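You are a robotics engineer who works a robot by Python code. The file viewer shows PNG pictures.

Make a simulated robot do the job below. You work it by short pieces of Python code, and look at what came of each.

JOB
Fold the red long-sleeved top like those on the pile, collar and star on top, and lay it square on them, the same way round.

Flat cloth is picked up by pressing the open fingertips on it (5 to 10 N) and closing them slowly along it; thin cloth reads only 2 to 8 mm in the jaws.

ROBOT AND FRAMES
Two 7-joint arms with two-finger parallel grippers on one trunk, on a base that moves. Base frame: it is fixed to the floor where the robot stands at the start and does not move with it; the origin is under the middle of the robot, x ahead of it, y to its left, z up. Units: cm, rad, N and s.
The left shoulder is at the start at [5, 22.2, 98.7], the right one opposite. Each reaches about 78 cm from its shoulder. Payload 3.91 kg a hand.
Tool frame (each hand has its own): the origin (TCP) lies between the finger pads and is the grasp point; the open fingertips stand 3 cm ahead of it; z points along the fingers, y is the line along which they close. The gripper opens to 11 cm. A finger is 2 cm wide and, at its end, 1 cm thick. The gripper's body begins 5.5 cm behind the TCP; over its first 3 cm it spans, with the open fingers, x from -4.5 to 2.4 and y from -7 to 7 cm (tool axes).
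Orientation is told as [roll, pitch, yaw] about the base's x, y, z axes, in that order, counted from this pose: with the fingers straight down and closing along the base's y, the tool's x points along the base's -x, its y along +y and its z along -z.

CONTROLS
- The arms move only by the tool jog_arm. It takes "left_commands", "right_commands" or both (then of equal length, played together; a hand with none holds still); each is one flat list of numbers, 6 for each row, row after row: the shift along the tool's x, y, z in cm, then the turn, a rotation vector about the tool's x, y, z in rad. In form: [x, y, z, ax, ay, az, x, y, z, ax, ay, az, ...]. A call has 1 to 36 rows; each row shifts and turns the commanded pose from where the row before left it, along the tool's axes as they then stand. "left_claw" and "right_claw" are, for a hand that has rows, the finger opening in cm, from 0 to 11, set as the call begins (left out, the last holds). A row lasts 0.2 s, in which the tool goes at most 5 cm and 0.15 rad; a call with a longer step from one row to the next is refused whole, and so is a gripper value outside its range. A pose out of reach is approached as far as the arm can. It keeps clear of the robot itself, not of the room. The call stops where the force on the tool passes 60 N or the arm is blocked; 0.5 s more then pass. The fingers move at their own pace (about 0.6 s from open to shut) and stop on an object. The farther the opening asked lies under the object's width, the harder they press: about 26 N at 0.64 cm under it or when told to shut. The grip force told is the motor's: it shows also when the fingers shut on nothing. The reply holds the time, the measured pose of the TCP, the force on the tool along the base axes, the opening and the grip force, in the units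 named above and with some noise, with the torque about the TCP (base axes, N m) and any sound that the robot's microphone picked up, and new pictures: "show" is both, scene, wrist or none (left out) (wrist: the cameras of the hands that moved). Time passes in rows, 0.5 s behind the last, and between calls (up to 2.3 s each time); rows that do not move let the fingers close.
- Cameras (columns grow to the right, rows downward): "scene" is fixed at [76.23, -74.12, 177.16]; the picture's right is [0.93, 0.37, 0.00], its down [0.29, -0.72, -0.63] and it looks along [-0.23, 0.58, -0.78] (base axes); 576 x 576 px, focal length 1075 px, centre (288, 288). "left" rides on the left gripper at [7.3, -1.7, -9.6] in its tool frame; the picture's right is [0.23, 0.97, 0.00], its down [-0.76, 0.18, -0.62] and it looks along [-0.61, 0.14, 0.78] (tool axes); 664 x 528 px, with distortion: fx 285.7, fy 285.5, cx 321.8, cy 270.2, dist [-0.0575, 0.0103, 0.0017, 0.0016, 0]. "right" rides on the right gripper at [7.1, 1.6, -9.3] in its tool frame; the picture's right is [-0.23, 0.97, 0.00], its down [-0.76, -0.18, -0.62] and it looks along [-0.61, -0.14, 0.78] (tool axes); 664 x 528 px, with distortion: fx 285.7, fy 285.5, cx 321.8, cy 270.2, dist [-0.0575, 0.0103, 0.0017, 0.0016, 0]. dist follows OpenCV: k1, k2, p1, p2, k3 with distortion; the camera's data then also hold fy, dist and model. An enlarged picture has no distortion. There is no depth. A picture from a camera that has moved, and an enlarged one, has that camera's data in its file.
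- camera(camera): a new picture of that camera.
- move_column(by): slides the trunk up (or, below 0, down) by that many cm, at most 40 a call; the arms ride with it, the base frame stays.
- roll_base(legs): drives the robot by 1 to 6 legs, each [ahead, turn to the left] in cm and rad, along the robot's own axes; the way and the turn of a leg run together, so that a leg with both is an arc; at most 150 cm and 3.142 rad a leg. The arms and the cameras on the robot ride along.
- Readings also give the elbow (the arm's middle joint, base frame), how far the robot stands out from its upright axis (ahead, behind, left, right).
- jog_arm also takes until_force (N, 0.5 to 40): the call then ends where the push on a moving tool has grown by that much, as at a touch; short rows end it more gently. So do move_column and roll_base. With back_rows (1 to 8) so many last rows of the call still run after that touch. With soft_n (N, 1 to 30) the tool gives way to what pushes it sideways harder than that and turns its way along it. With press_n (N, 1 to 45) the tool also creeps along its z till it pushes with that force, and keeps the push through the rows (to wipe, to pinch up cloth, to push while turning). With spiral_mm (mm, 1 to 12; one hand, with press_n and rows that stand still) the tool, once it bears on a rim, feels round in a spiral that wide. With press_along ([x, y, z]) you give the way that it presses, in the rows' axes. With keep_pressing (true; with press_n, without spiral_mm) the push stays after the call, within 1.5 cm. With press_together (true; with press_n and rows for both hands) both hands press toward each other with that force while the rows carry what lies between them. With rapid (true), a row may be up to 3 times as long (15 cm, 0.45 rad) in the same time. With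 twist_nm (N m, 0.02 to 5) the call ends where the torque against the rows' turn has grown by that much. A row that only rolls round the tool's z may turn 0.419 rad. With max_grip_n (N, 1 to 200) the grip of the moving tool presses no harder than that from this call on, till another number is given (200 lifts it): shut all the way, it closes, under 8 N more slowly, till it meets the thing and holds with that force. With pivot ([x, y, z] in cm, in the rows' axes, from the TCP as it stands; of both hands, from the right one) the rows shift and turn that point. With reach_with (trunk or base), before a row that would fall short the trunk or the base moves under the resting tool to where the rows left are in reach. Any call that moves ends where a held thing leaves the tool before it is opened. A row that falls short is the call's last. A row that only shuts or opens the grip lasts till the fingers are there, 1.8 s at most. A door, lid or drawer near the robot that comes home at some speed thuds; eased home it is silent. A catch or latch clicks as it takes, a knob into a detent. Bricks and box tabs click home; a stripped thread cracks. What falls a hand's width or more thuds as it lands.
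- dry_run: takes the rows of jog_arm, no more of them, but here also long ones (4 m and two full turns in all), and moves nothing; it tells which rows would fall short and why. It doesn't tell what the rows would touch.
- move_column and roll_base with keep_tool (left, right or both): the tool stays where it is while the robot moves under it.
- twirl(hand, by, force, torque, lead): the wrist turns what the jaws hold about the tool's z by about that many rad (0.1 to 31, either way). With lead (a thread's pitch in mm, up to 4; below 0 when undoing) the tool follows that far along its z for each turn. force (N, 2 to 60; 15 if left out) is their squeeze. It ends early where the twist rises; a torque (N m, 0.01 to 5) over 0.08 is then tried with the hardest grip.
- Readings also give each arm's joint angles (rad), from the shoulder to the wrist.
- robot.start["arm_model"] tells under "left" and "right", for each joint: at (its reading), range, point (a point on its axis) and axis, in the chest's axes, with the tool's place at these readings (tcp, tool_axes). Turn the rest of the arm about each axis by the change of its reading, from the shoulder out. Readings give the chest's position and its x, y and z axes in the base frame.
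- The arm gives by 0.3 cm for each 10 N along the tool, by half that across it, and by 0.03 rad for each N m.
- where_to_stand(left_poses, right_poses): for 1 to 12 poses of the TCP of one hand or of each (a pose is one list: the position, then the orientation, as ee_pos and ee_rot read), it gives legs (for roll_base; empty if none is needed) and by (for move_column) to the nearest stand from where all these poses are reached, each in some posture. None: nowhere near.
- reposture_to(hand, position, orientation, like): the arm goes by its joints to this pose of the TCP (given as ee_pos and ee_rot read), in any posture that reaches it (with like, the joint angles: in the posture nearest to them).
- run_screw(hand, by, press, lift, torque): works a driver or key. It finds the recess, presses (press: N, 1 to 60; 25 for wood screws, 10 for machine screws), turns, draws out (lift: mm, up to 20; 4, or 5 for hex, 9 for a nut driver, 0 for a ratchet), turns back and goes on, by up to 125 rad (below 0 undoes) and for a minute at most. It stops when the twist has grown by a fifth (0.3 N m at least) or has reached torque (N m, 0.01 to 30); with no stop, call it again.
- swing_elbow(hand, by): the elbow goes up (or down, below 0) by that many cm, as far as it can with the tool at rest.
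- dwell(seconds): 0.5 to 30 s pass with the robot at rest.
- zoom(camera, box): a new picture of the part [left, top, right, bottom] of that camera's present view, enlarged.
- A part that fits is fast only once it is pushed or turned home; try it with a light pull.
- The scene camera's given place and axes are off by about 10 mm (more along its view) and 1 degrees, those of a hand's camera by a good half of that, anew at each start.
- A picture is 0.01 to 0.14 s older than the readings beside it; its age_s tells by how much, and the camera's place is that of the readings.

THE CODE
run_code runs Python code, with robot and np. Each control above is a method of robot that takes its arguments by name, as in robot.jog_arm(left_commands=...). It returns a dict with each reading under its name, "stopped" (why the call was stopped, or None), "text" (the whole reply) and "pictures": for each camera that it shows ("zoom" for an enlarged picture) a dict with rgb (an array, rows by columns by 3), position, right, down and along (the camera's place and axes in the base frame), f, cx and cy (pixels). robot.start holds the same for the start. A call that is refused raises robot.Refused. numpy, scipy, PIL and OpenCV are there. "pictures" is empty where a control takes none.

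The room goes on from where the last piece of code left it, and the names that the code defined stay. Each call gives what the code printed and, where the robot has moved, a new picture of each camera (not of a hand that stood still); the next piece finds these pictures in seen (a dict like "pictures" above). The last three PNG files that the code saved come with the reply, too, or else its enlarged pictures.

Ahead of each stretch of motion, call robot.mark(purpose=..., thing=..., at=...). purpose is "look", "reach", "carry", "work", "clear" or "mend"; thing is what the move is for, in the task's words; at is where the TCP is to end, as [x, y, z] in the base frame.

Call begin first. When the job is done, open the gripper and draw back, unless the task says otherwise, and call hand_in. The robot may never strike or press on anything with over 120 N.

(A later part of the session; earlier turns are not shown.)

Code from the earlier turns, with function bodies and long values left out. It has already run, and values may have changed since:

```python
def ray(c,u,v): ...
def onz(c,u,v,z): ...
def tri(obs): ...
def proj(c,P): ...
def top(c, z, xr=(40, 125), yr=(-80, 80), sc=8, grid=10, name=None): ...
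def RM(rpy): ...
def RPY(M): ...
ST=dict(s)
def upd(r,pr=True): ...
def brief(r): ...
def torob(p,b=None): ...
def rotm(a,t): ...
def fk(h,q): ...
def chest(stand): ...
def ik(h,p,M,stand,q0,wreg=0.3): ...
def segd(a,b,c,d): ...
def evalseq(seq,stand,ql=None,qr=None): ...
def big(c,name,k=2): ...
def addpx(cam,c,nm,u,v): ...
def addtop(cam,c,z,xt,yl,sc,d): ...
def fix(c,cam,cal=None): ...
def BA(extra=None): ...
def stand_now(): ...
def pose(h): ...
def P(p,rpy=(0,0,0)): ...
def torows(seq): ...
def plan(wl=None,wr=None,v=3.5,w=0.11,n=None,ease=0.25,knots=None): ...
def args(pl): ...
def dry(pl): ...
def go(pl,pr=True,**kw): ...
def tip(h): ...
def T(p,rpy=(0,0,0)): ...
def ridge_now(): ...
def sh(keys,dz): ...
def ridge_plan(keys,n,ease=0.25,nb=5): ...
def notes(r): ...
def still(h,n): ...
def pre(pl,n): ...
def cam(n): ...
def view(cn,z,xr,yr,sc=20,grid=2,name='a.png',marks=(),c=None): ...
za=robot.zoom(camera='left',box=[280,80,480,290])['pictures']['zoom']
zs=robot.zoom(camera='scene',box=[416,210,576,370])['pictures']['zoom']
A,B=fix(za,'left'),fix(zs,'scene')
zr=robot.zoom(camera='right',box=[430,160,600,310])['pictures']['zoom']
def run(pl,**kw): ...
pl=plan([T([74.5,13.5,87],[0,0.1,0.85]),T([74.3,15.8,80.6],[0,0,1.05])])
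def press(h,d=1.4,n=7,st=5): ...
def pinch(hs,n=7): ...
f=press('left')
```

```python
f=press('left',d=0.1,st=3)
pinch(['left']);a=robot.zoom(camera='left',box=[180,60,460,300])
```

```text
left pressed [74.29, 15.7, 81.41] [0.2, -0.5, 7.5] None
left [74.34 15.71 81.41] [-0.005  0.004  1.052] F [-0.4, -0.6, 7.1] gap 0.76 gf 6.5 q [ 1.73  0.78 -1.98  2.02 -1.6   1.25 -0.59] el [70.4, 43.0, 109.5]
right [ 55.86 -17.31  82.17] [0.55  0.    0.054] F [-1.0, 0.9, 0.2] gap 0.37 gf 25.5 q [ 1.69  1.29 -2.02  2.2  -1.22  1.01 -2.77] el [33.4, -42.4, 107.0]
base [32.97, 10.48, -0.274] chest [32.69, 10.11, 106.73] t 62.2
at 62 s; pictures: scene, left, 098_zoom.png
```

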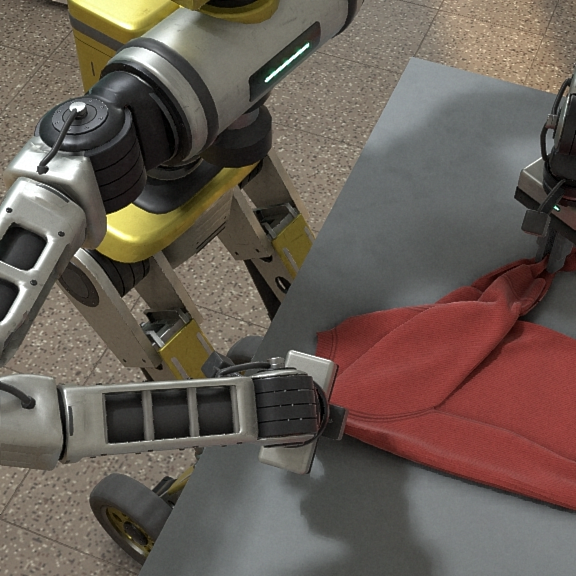

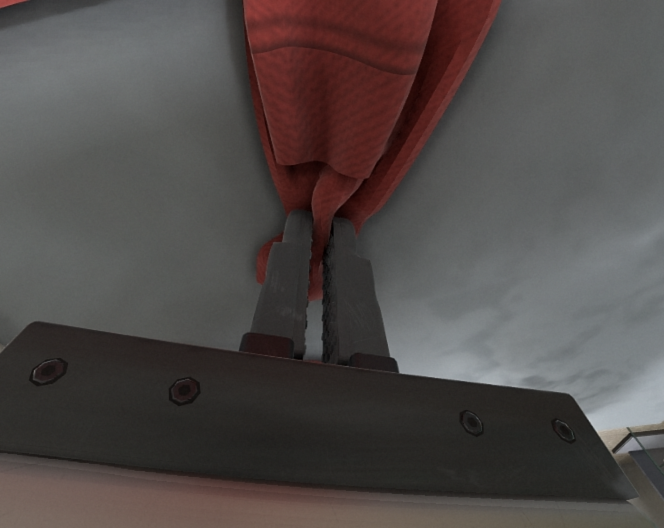

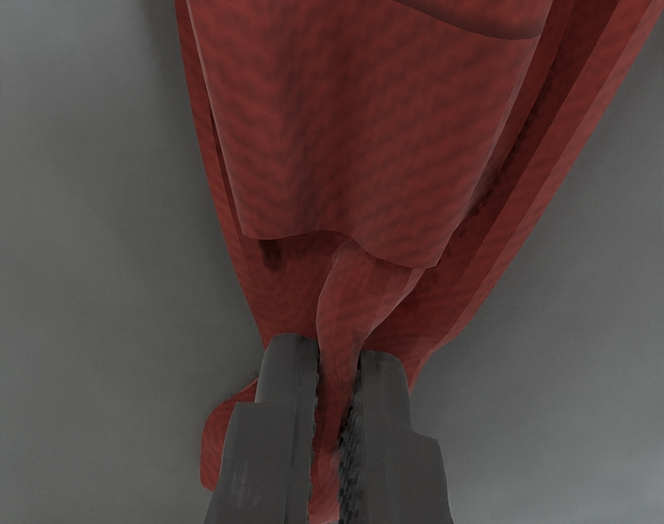

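```python
robot.mark(purpose='work',thing='second sleeve (draw out the pleat)',at=[75,21.5,89])
pl=pre(plan([T([74.4,17.5,82],[0,0,1.05]),T([75,21.5,86],[0,0,1.05])],v=1.6),1)
r=run(pl)
a=robot.zoom(camera='scene',box=[300,160,576,436])['pictures']['zoom'];big(a,'a.png')
b=robot.zoom(camera='right',box=[380,70,660,320])['pictures']['zoom'];big(b,'b.png')
```

```text
left [75.   21.48 88.84] [0.003 0.    1.052] F [-0.6, -2.8, 0.4] gap 0.74 gf 6.9 q [ 1.89  1.01 -1.91  2.1  -1.45  1.44 -0.76] el [66.4, 48.7, 111.6]
right [ 55.88 -17.28  82.17] [0.552 0.    0.054] F [-0.8, 1.5, 0.7] gap 0.37 gf 26.2 q [ 1.69  1.29 -2.02  2.2  -1.22  1.01 -2.77] el [33.4, -42.4, 107.0]
base [32.97, 10.48, -0.274] chest [32.71, 10.12, 106.73] t 64.8
[]
at 65 s; pictures: scene, left, a.png, b.png
```

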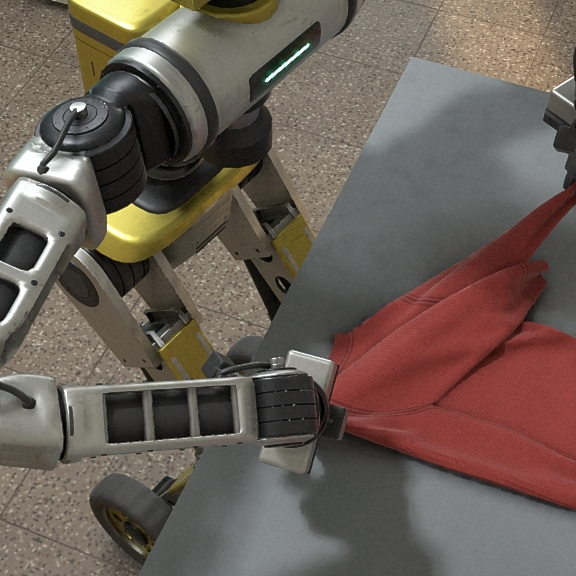

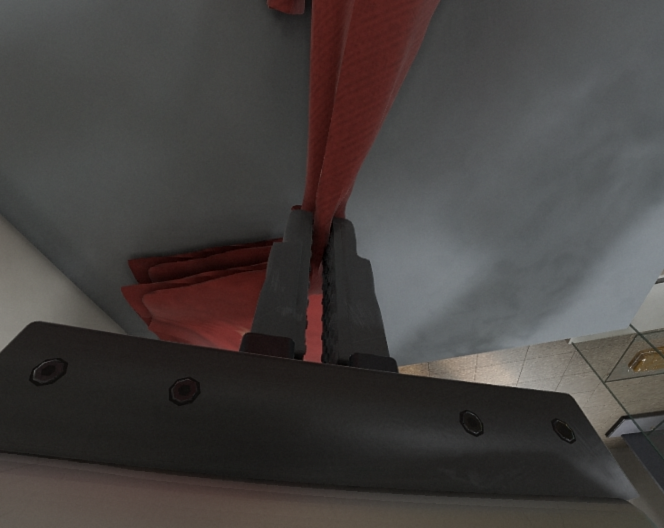

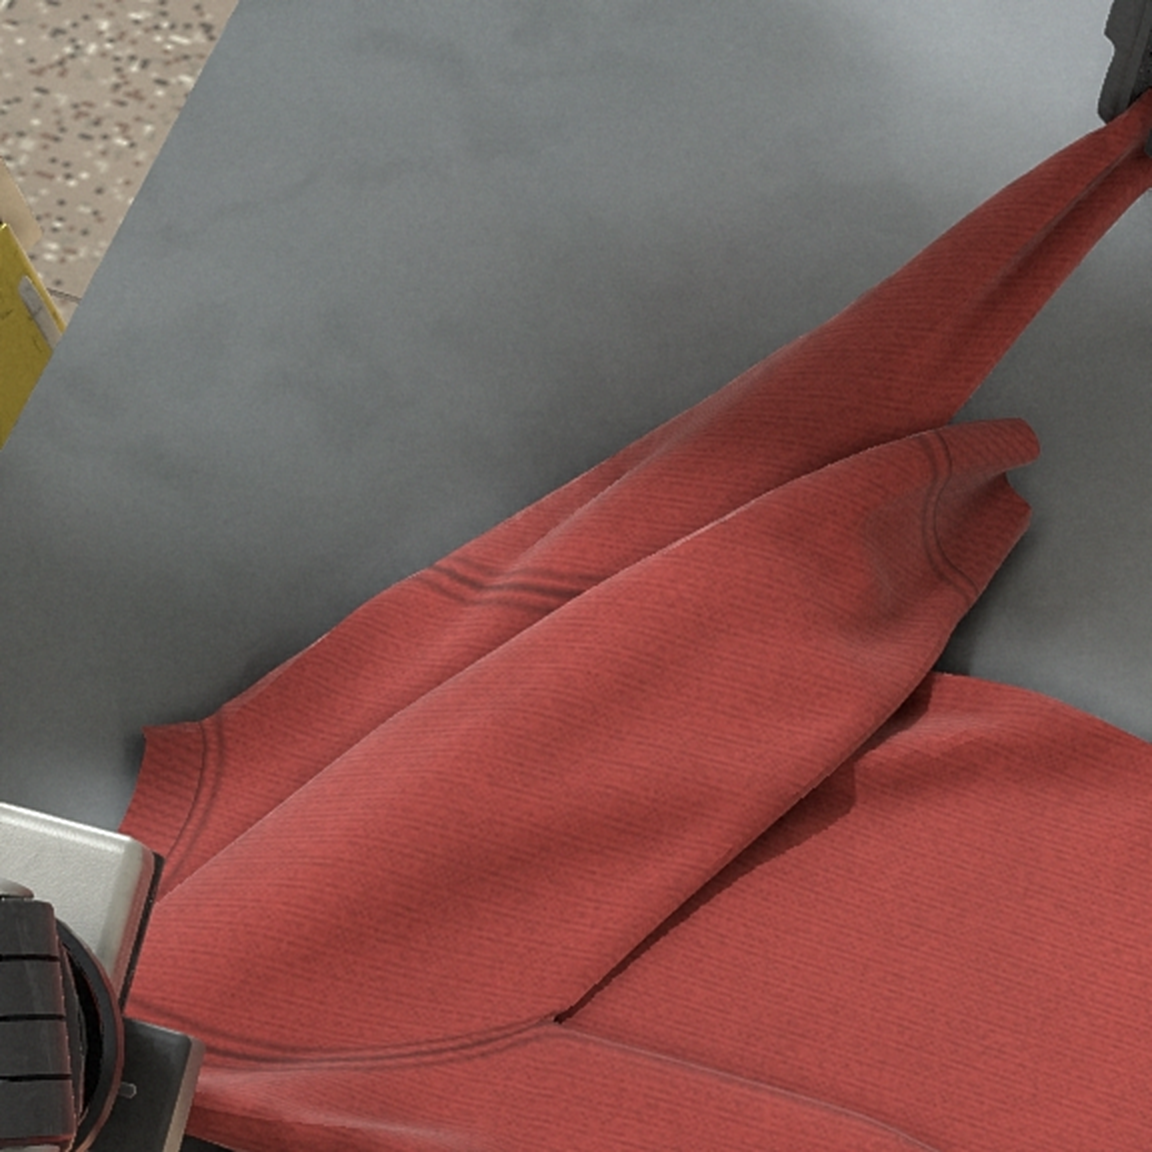

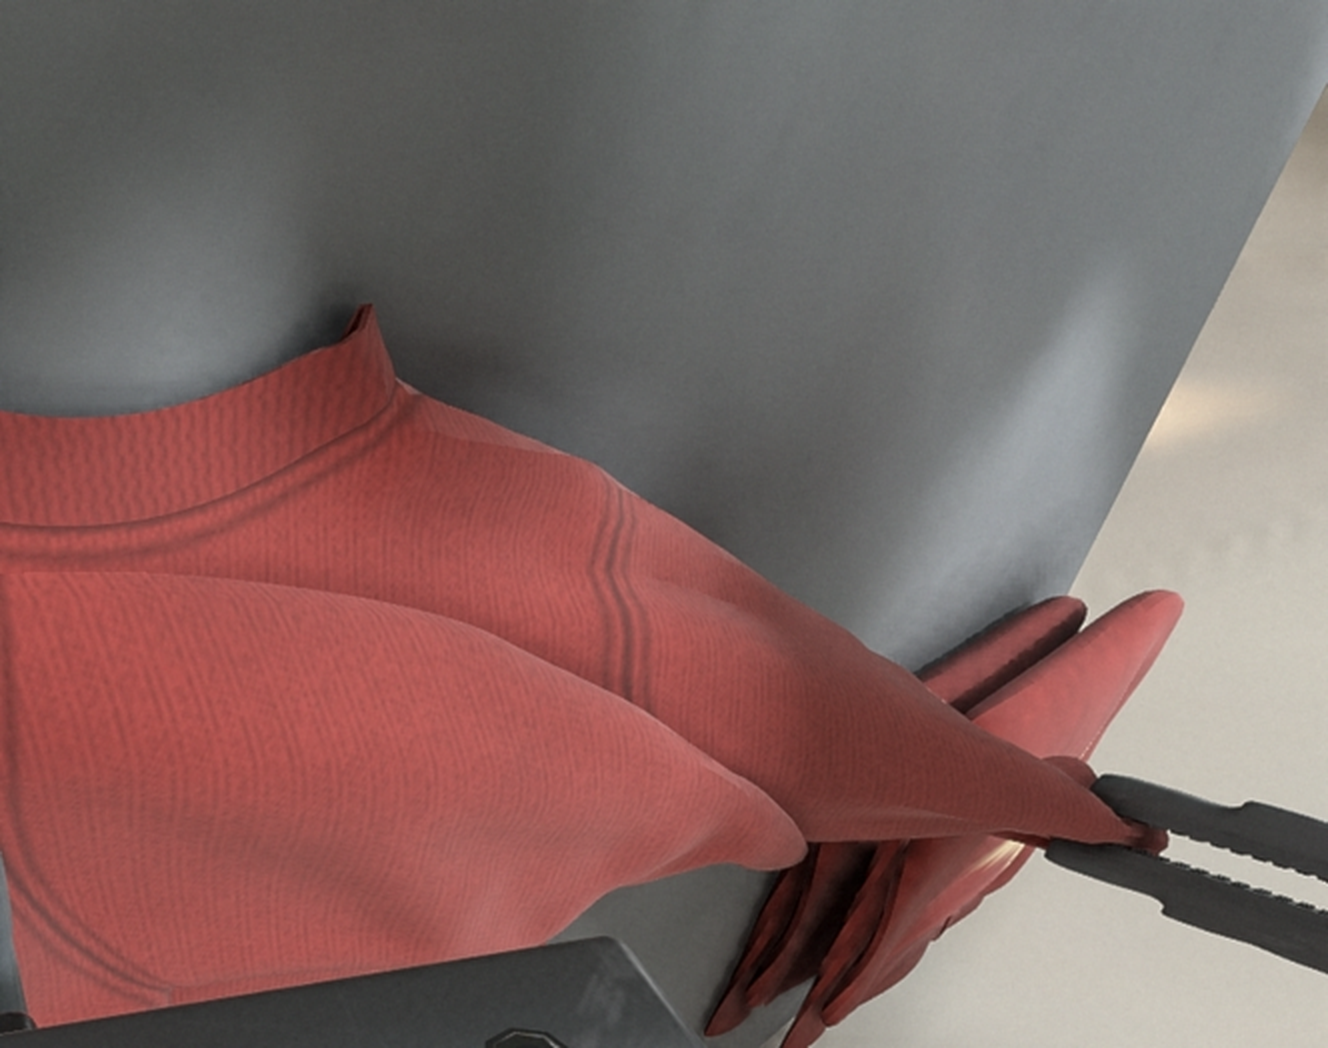

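```python
cs=view('scene',79.3,(46,86),(-22,28),sc=22,grid=5,name='a.png');cr=view('right',79.3,(46,86),(-22,28),sc=22,grid=5,name='b.png')
A,B=fix(a,'scene'),fix(b,'right')
for nm,p,q in [('collar',(145,730),(368,305)),('seam',(430,570),(612,485)),('cuff1',(1035,435),(805,850))]:
    x,e=tri([(A,p[0]/2,p[1]/2),(B,q[0]/2,q[1]/2)]);print(nm,x.round(1),e)
c=robot.zoom(camera='left',box=[220,0,440,160])
```

```text
collar [53.9 -4.  78.4] [0.0, 0.0]
seam [59.6  3.6 79.2] [0.0, 0.0]
cuff1 [74.  12.6 81.9] [0.52, 0.52]
at 65 s; pictures: a.png, b.png
```

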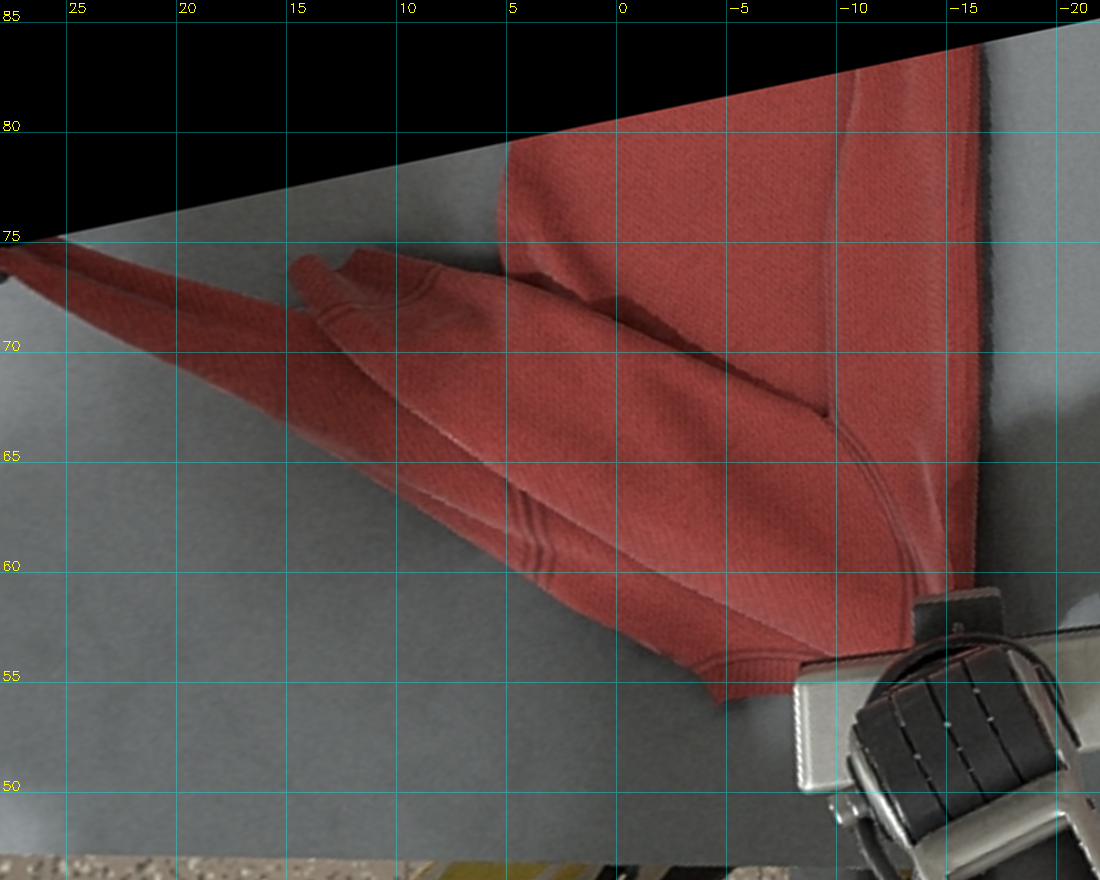

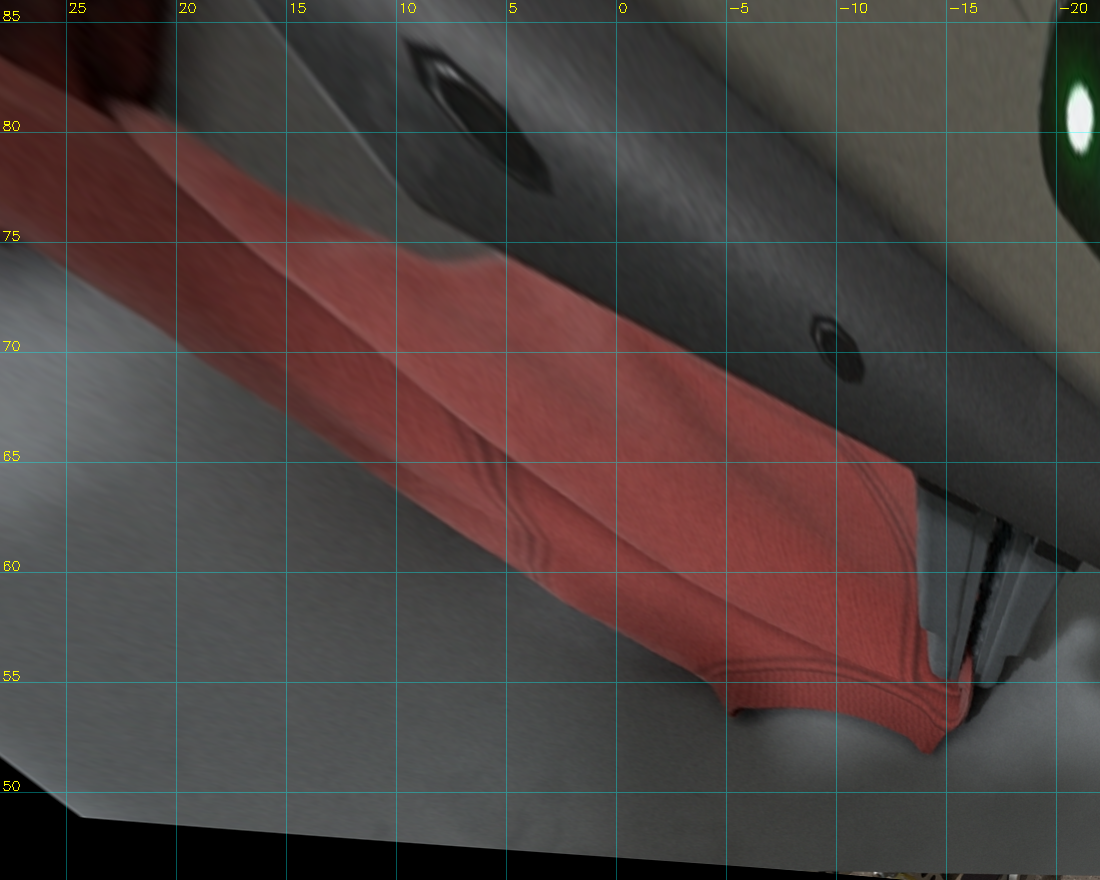

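```python
robot.mark(purpose='work',thing='second sleeve (lay it clear of the first cuff)',at=[65,24,82.3])
pl=plan([T([70,23.2,83.5],[0,0,1.2]),T([65,24,79.3],[0,0,1.38])],v=1.8)
r=run(pl,left_claw=0,max_grip_n=200)
cs=view('scene',79,(46,86),(-22,28),sc=22,grid=5,name='a.png')
a=robot.zoom(camera='scene',box=[300,190,576,466])['pictures']['zoom'];big(a,'b.png')
```

```text
left [64.99 24.06 82.32] [-0.005 -0.004  1.372] F [1.5, -0.6, 2.8] gap 0.73 gf 6.1 q [ 1.77  1.16 -2.04  2.48 -1.76  1.34 -0.16] el [63.9, 51.9, 108.5]
right [ 55.88 -17.3   82.16] [0.55  0.    0.054] F [-1.1, 1.0, 0.0] gap 0.37 gf 25.9 q [ 1.69  1.29 -2.02  2.2  -1.22  1.01 -2.77] el [33.4, -42.4, 107.0]
base [32.97, 10.48, -0.274] chest [32.71, 10.12, 106.73] t 67.6
[]
at 68 s; pictures: scene, left, a.png, b.png
```

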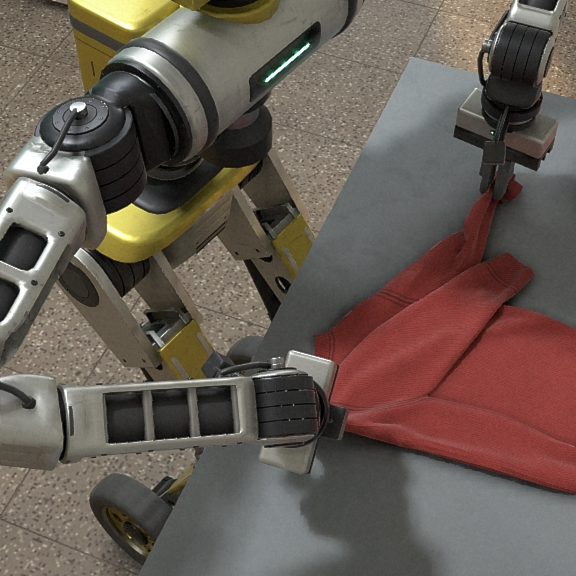

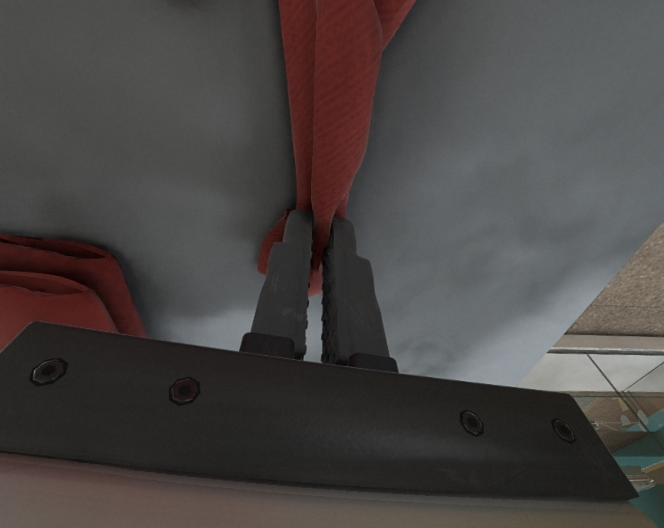

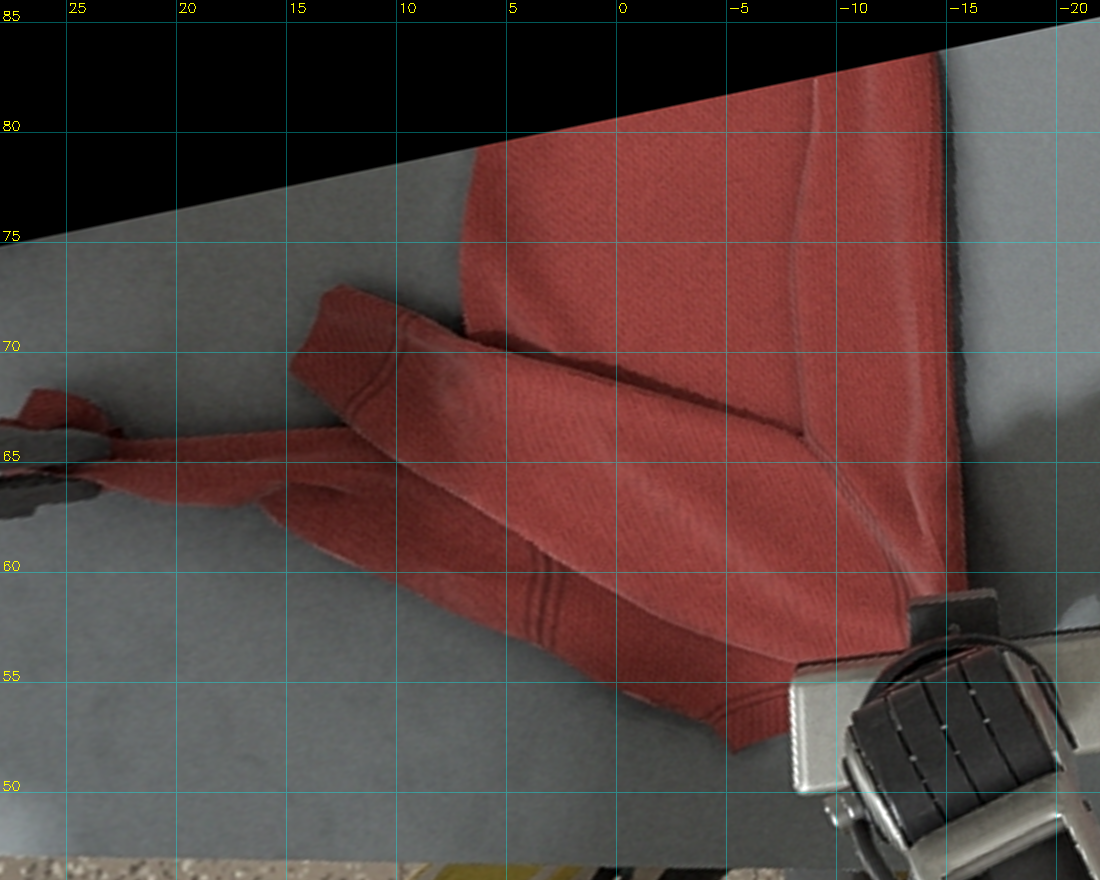

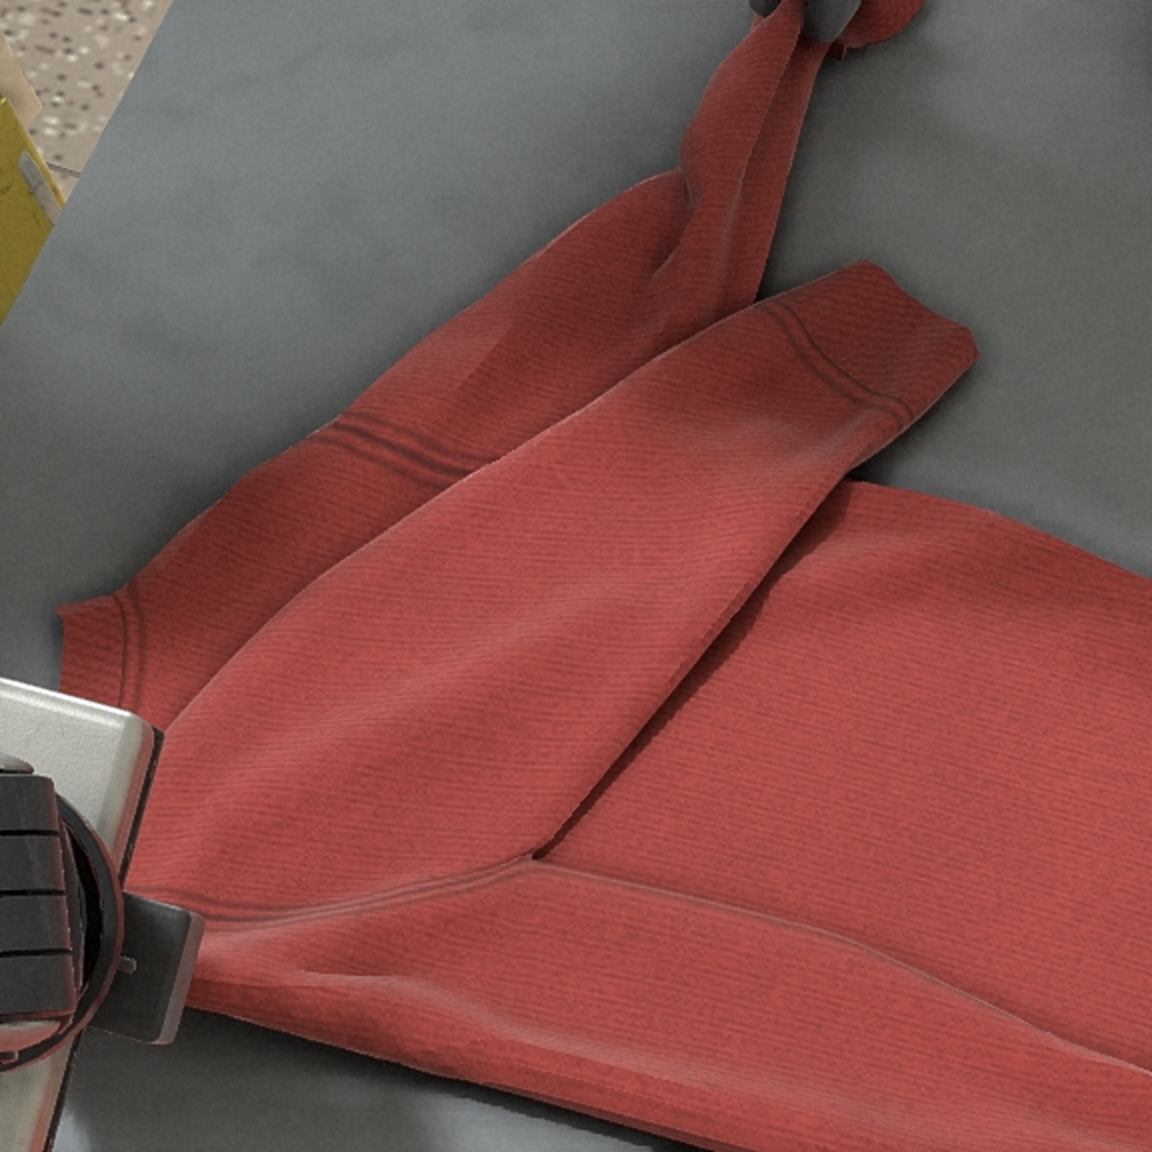

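```python
robot.mark(purpose='reach',thing='cuff of the first sleeve',at=[70.3,11.2,81.3])
pl=pre(plan([T([65,24,84.5],[0,0,1.3]),T([68,17,87],[0,0,0.45]),T([70.2,11.5,83.5],[0,0,-0.36]),T([70.3,11.2,80.8],[0,0,-0.44])],w=0.13,ease=0.18),2)
r=run(pl,left_claw=3.8)
u=np.array([0.42,0.9])
view('left',78.7,(60,80),(0,30),sc=30,grid=2,name='a.png',marks=[np.array([70.3,11.2])+2.4*k*u for k in(-1,1)]);
```

```text
left [70.36 11.19 83.72] [-0.002  0.    -0.433] F [-0.3, -0.8, 0.7] gap 3.83 gf 0.1 q [ 1.73  0.65 -1.89  2.08 -1.57  1.31 -1.88] el [71.9, 39.1, 110.0]
right [ 55.87 -17.29  82.18] [0.55  0.    0.054] F [-1.3, -0.5, 0.3] gap 0.37 gf 25.9 q [ 1.69  1.29 -2.02  2.2  -1.22  1.01 -2.77] el [33.4, -42.4, 107.0]
base [32.97, 10.48, -0.274] chest [32.71, 10.13, 106.72] t 77.3
[]
at 77 s; pictures: scene, left, a.png
```

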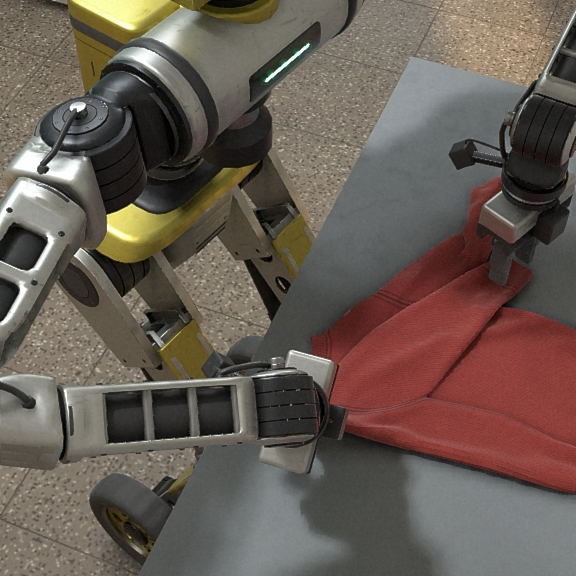

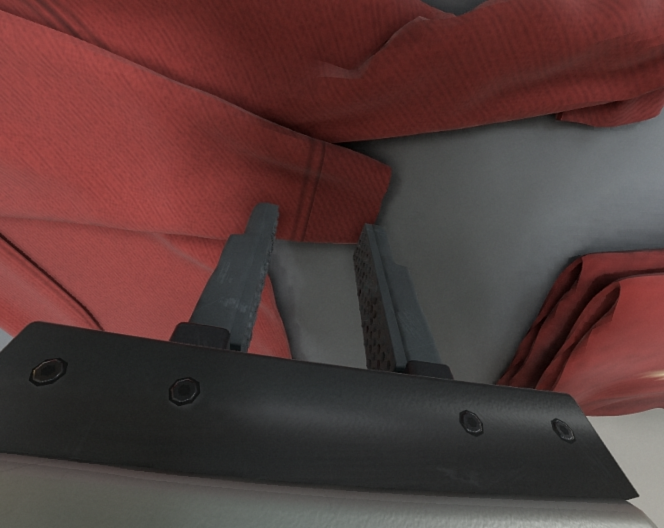

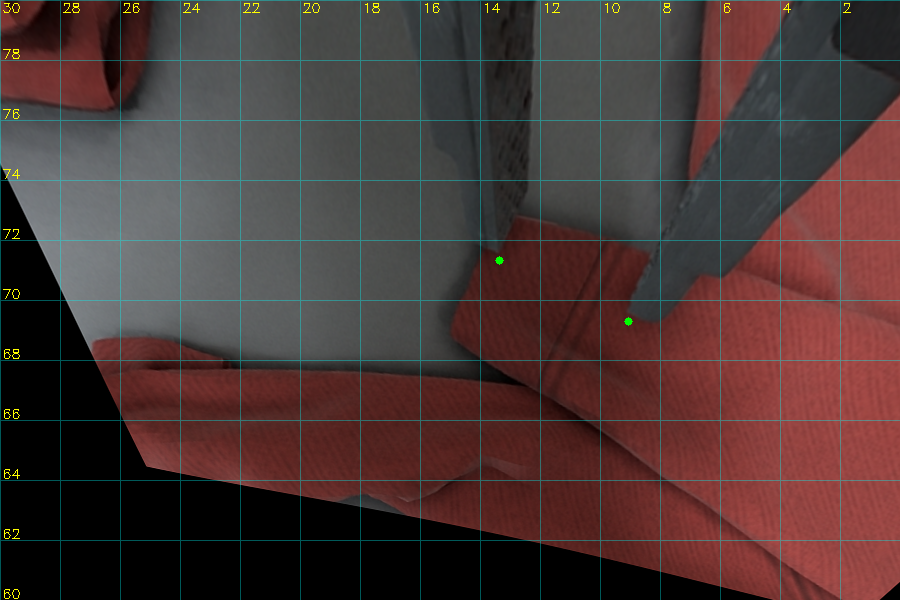

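```python
def press(hs,d=1.8,n=7,st=5,sx=0,sy=0):
    if isinstance(hs,str): hs=[hs]
    k=max(1,int(np.ceil(d/0.6)))
    r=robot.jog_arm(**{h+'_commands':[sx/k,sy/k,d/k,0,0,0]*k+[0]*6*st for h in hs},press_n=n);upd(r,False)
    for h in hs: print(h,'pressed',r[h+'_ee_pos'],r[h+'_ft_force'],r['stopped'])
    for h in hs:
        if ST[h+'_ft_force'][2]<5 and not r['stopped']:
            r=robot.jog_arm(**{h+'_commands':[0]*6*4},press_n=n);upd(r,False);print(h,'more',r[h+'_ee_pos'],r[h+'_ft_force'])
    return min(ST[h+'_ft_force'][2] for h in hs)
def pinch(hs,n=7,g=25):
    kw={}
    for h in hs: kw[h+'_commands']=[0]*6*8;kw[h+'_claw']=0
    r=robot.jog_arm(**kw,press_n=n,max_grip_n=g);upd(r);return r
f=press('left',d=2.1,sy=-0.4)
if f>4.5: pinch(['left']);a=robot.zoom(camera='left',box=[180,80,460,320])
```

```text
left pressed [70.17, 10.81, 81.27] [-0.4, -0.5, 7.6] None
left [70.18 10.77 81.28] [ 0.     0.003 -0.436] F [0.2, -1.8, 6.9] gap 0.4 gf 10.3 q [ 1.67  0.62 -1.92  2.06 -1.63  1.28 -1.86] el [72.2, 38.3, 108.6]
right [ 55.86 -17.29  82.17] [0.55  0.    0.054] F [-1.2, 0.0, 0.3] gap 0.37 gf 25.8 q [ 1.69  1.29 -2.02  2.2  -1.22  1.01 -2.77] el [33.4, -42.4, 107.0]
base [32.97, 10.48, -0.274] chest [32.69, 10.11, 106.72] t 85.9
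at 86 s; pictures: scene, left, 119_zoom.png
```

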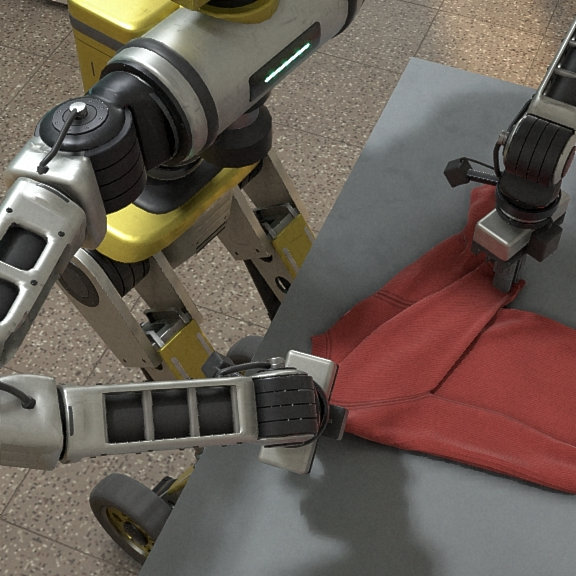

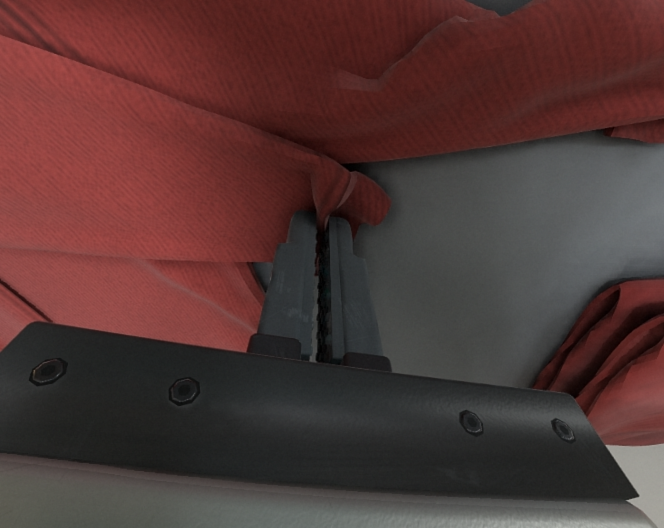

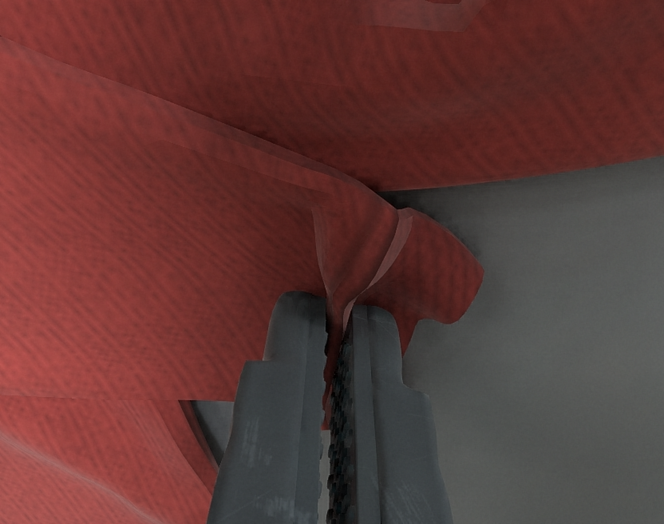

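```python
robot.mark(purpose='work',thing='first sleeve (fold it along the back)',at=[81,-7.2,83])
pl=plan([T([70.8,9.3,82],[0,0,-0.3]),T([72.3,6,86],[0,0,0.05]),T([75.3,1,88],[0.1,0.08,0.6]),T([78.5,-5,85.5],[0.25,0.2,1.15]),T([80,-7.8,80.3],[0.35,0.25,1.5])],w=0.125,ease=0.18)
r=run(pl)
cs=view('scene',79.5,(46,86),(-22,28),sc=22,grid=5,name='a.png')
a=robot.zoom(camera='right',box=[280,70,660,340])['pictures']['zoom'];big(a,'b.png')
```

```text
left [81.08 -7.09 82.84] [0.353 0.251 1.499] F [0.4, 0.3, 2.4] gap 0.38 gf 9.6 q [ 1.51  0.   -1.74  0.76 -1.06  1.43 -0.72] el [71.7, 20.3, 104.6]
right [ 55.88 -17.3   82.16] [0.55  0.    0.054] F [-1.3, -0.7, 0.0] gap 0.37 gf 26.0 q [ 1.69  1.29 -2.03  2.2  -1.22  1.01 -2.77] el [33.5, -42.39, 107.1]
base [32.97, 10.48, -0.274] chest [32.71, 10.12, 106.81] t 90.5
[]
at 91 s; pictures: scene, left, a.png, b.png
```

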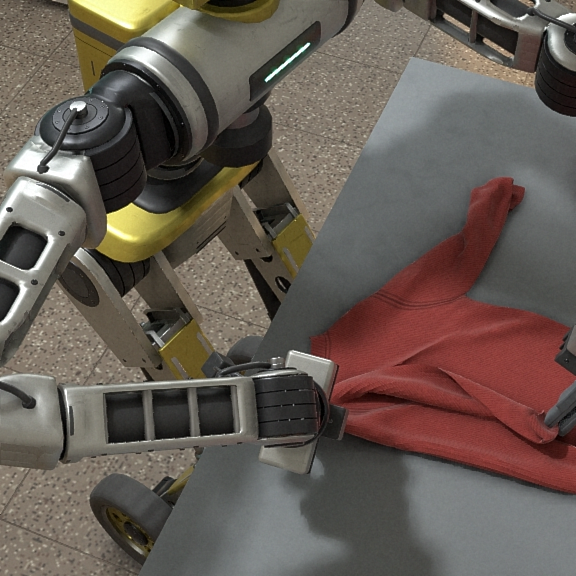

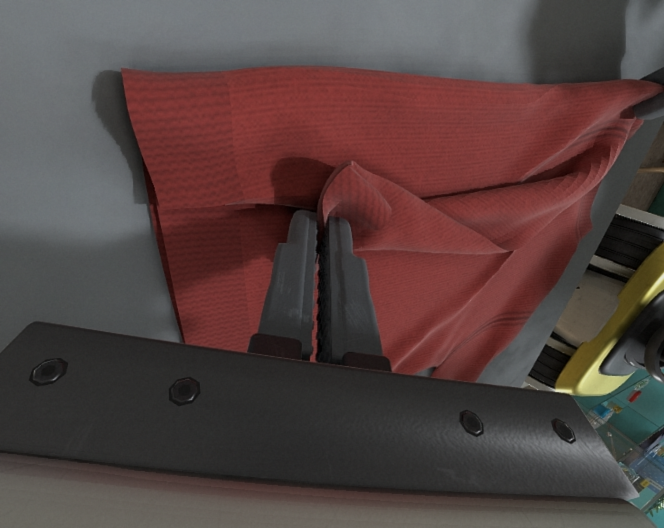

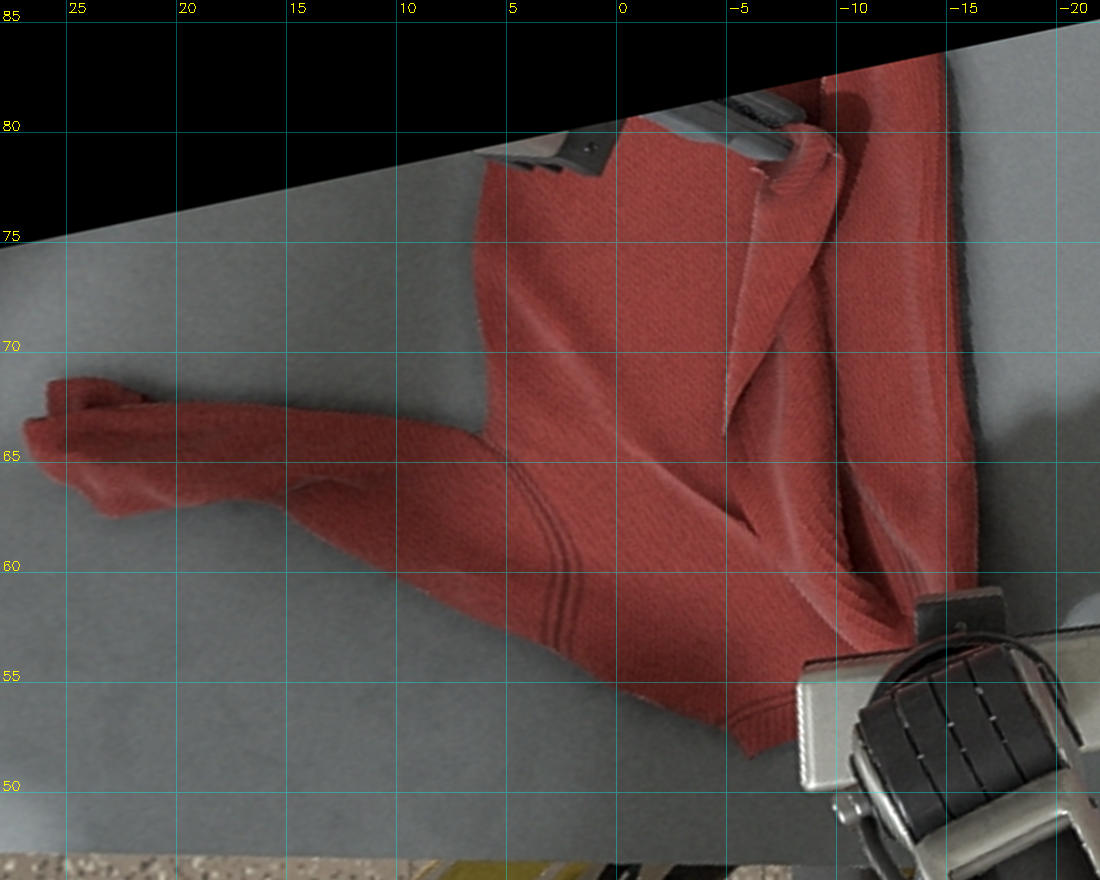

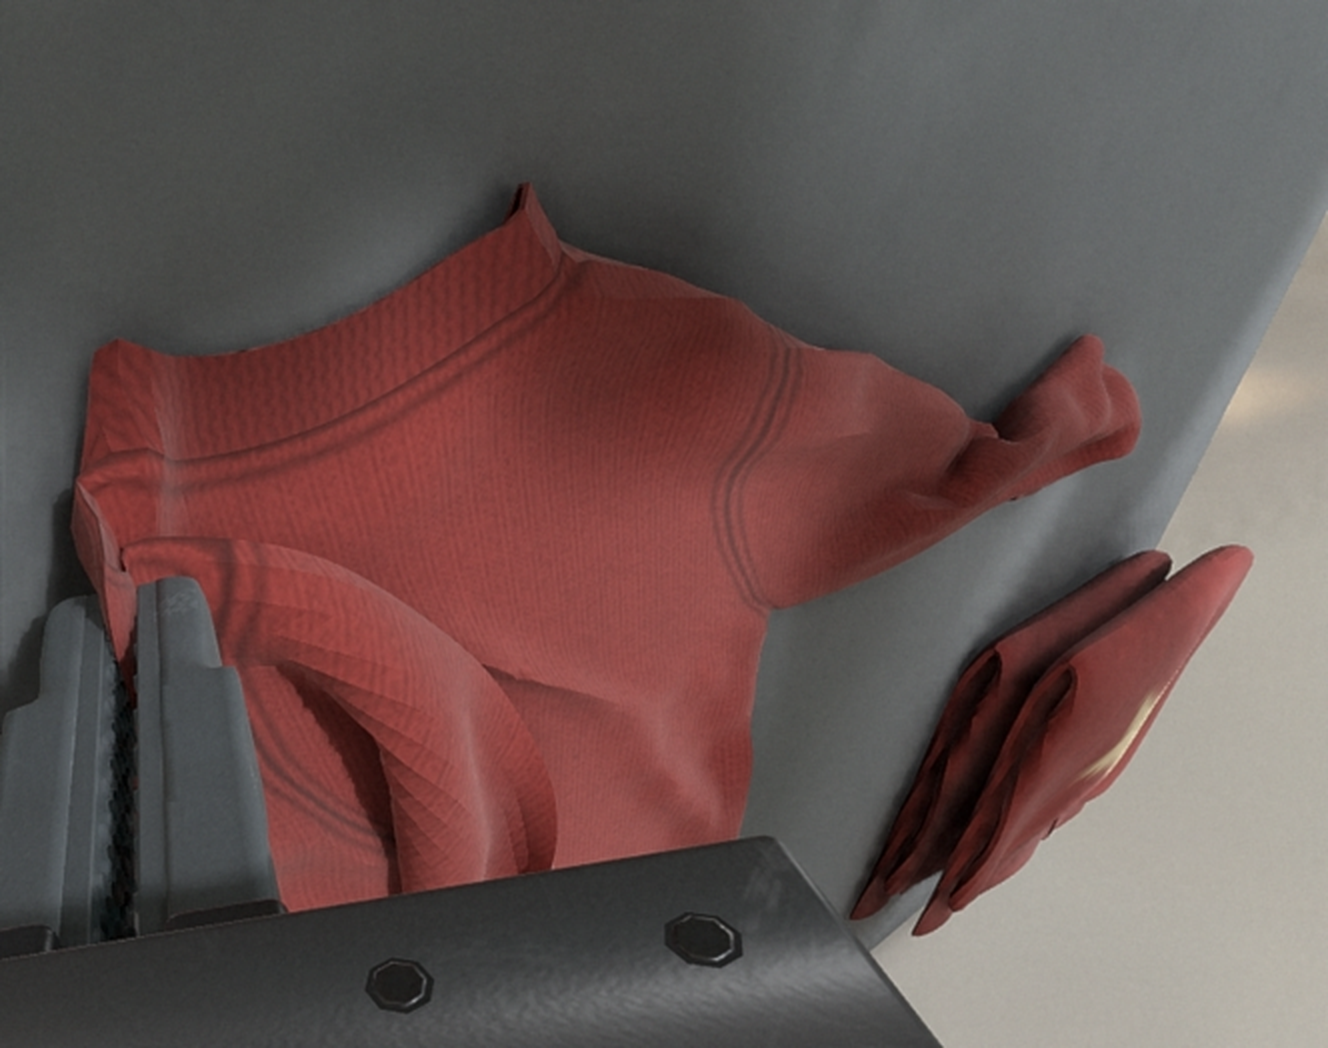

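```python
zs=robot.zoom(camera='scene',box=[326,290,576,500])['pictures']['zoom'];big(zs,'a.png')
zl=robot.zoom(camera='left',box=[290,50,664,340])['pictures']['zoom'];big(zl,'b.png')
print(tri([(fix(seen['scene'],'scene'),441,369),(fix(seen['left'],'left'),511,251)]))
```

```text
(array([66.80615911, -6.0728971 , 81.16338203]), [0.06, 0.06])
at 91 s; pictures: a.png, b.png
```

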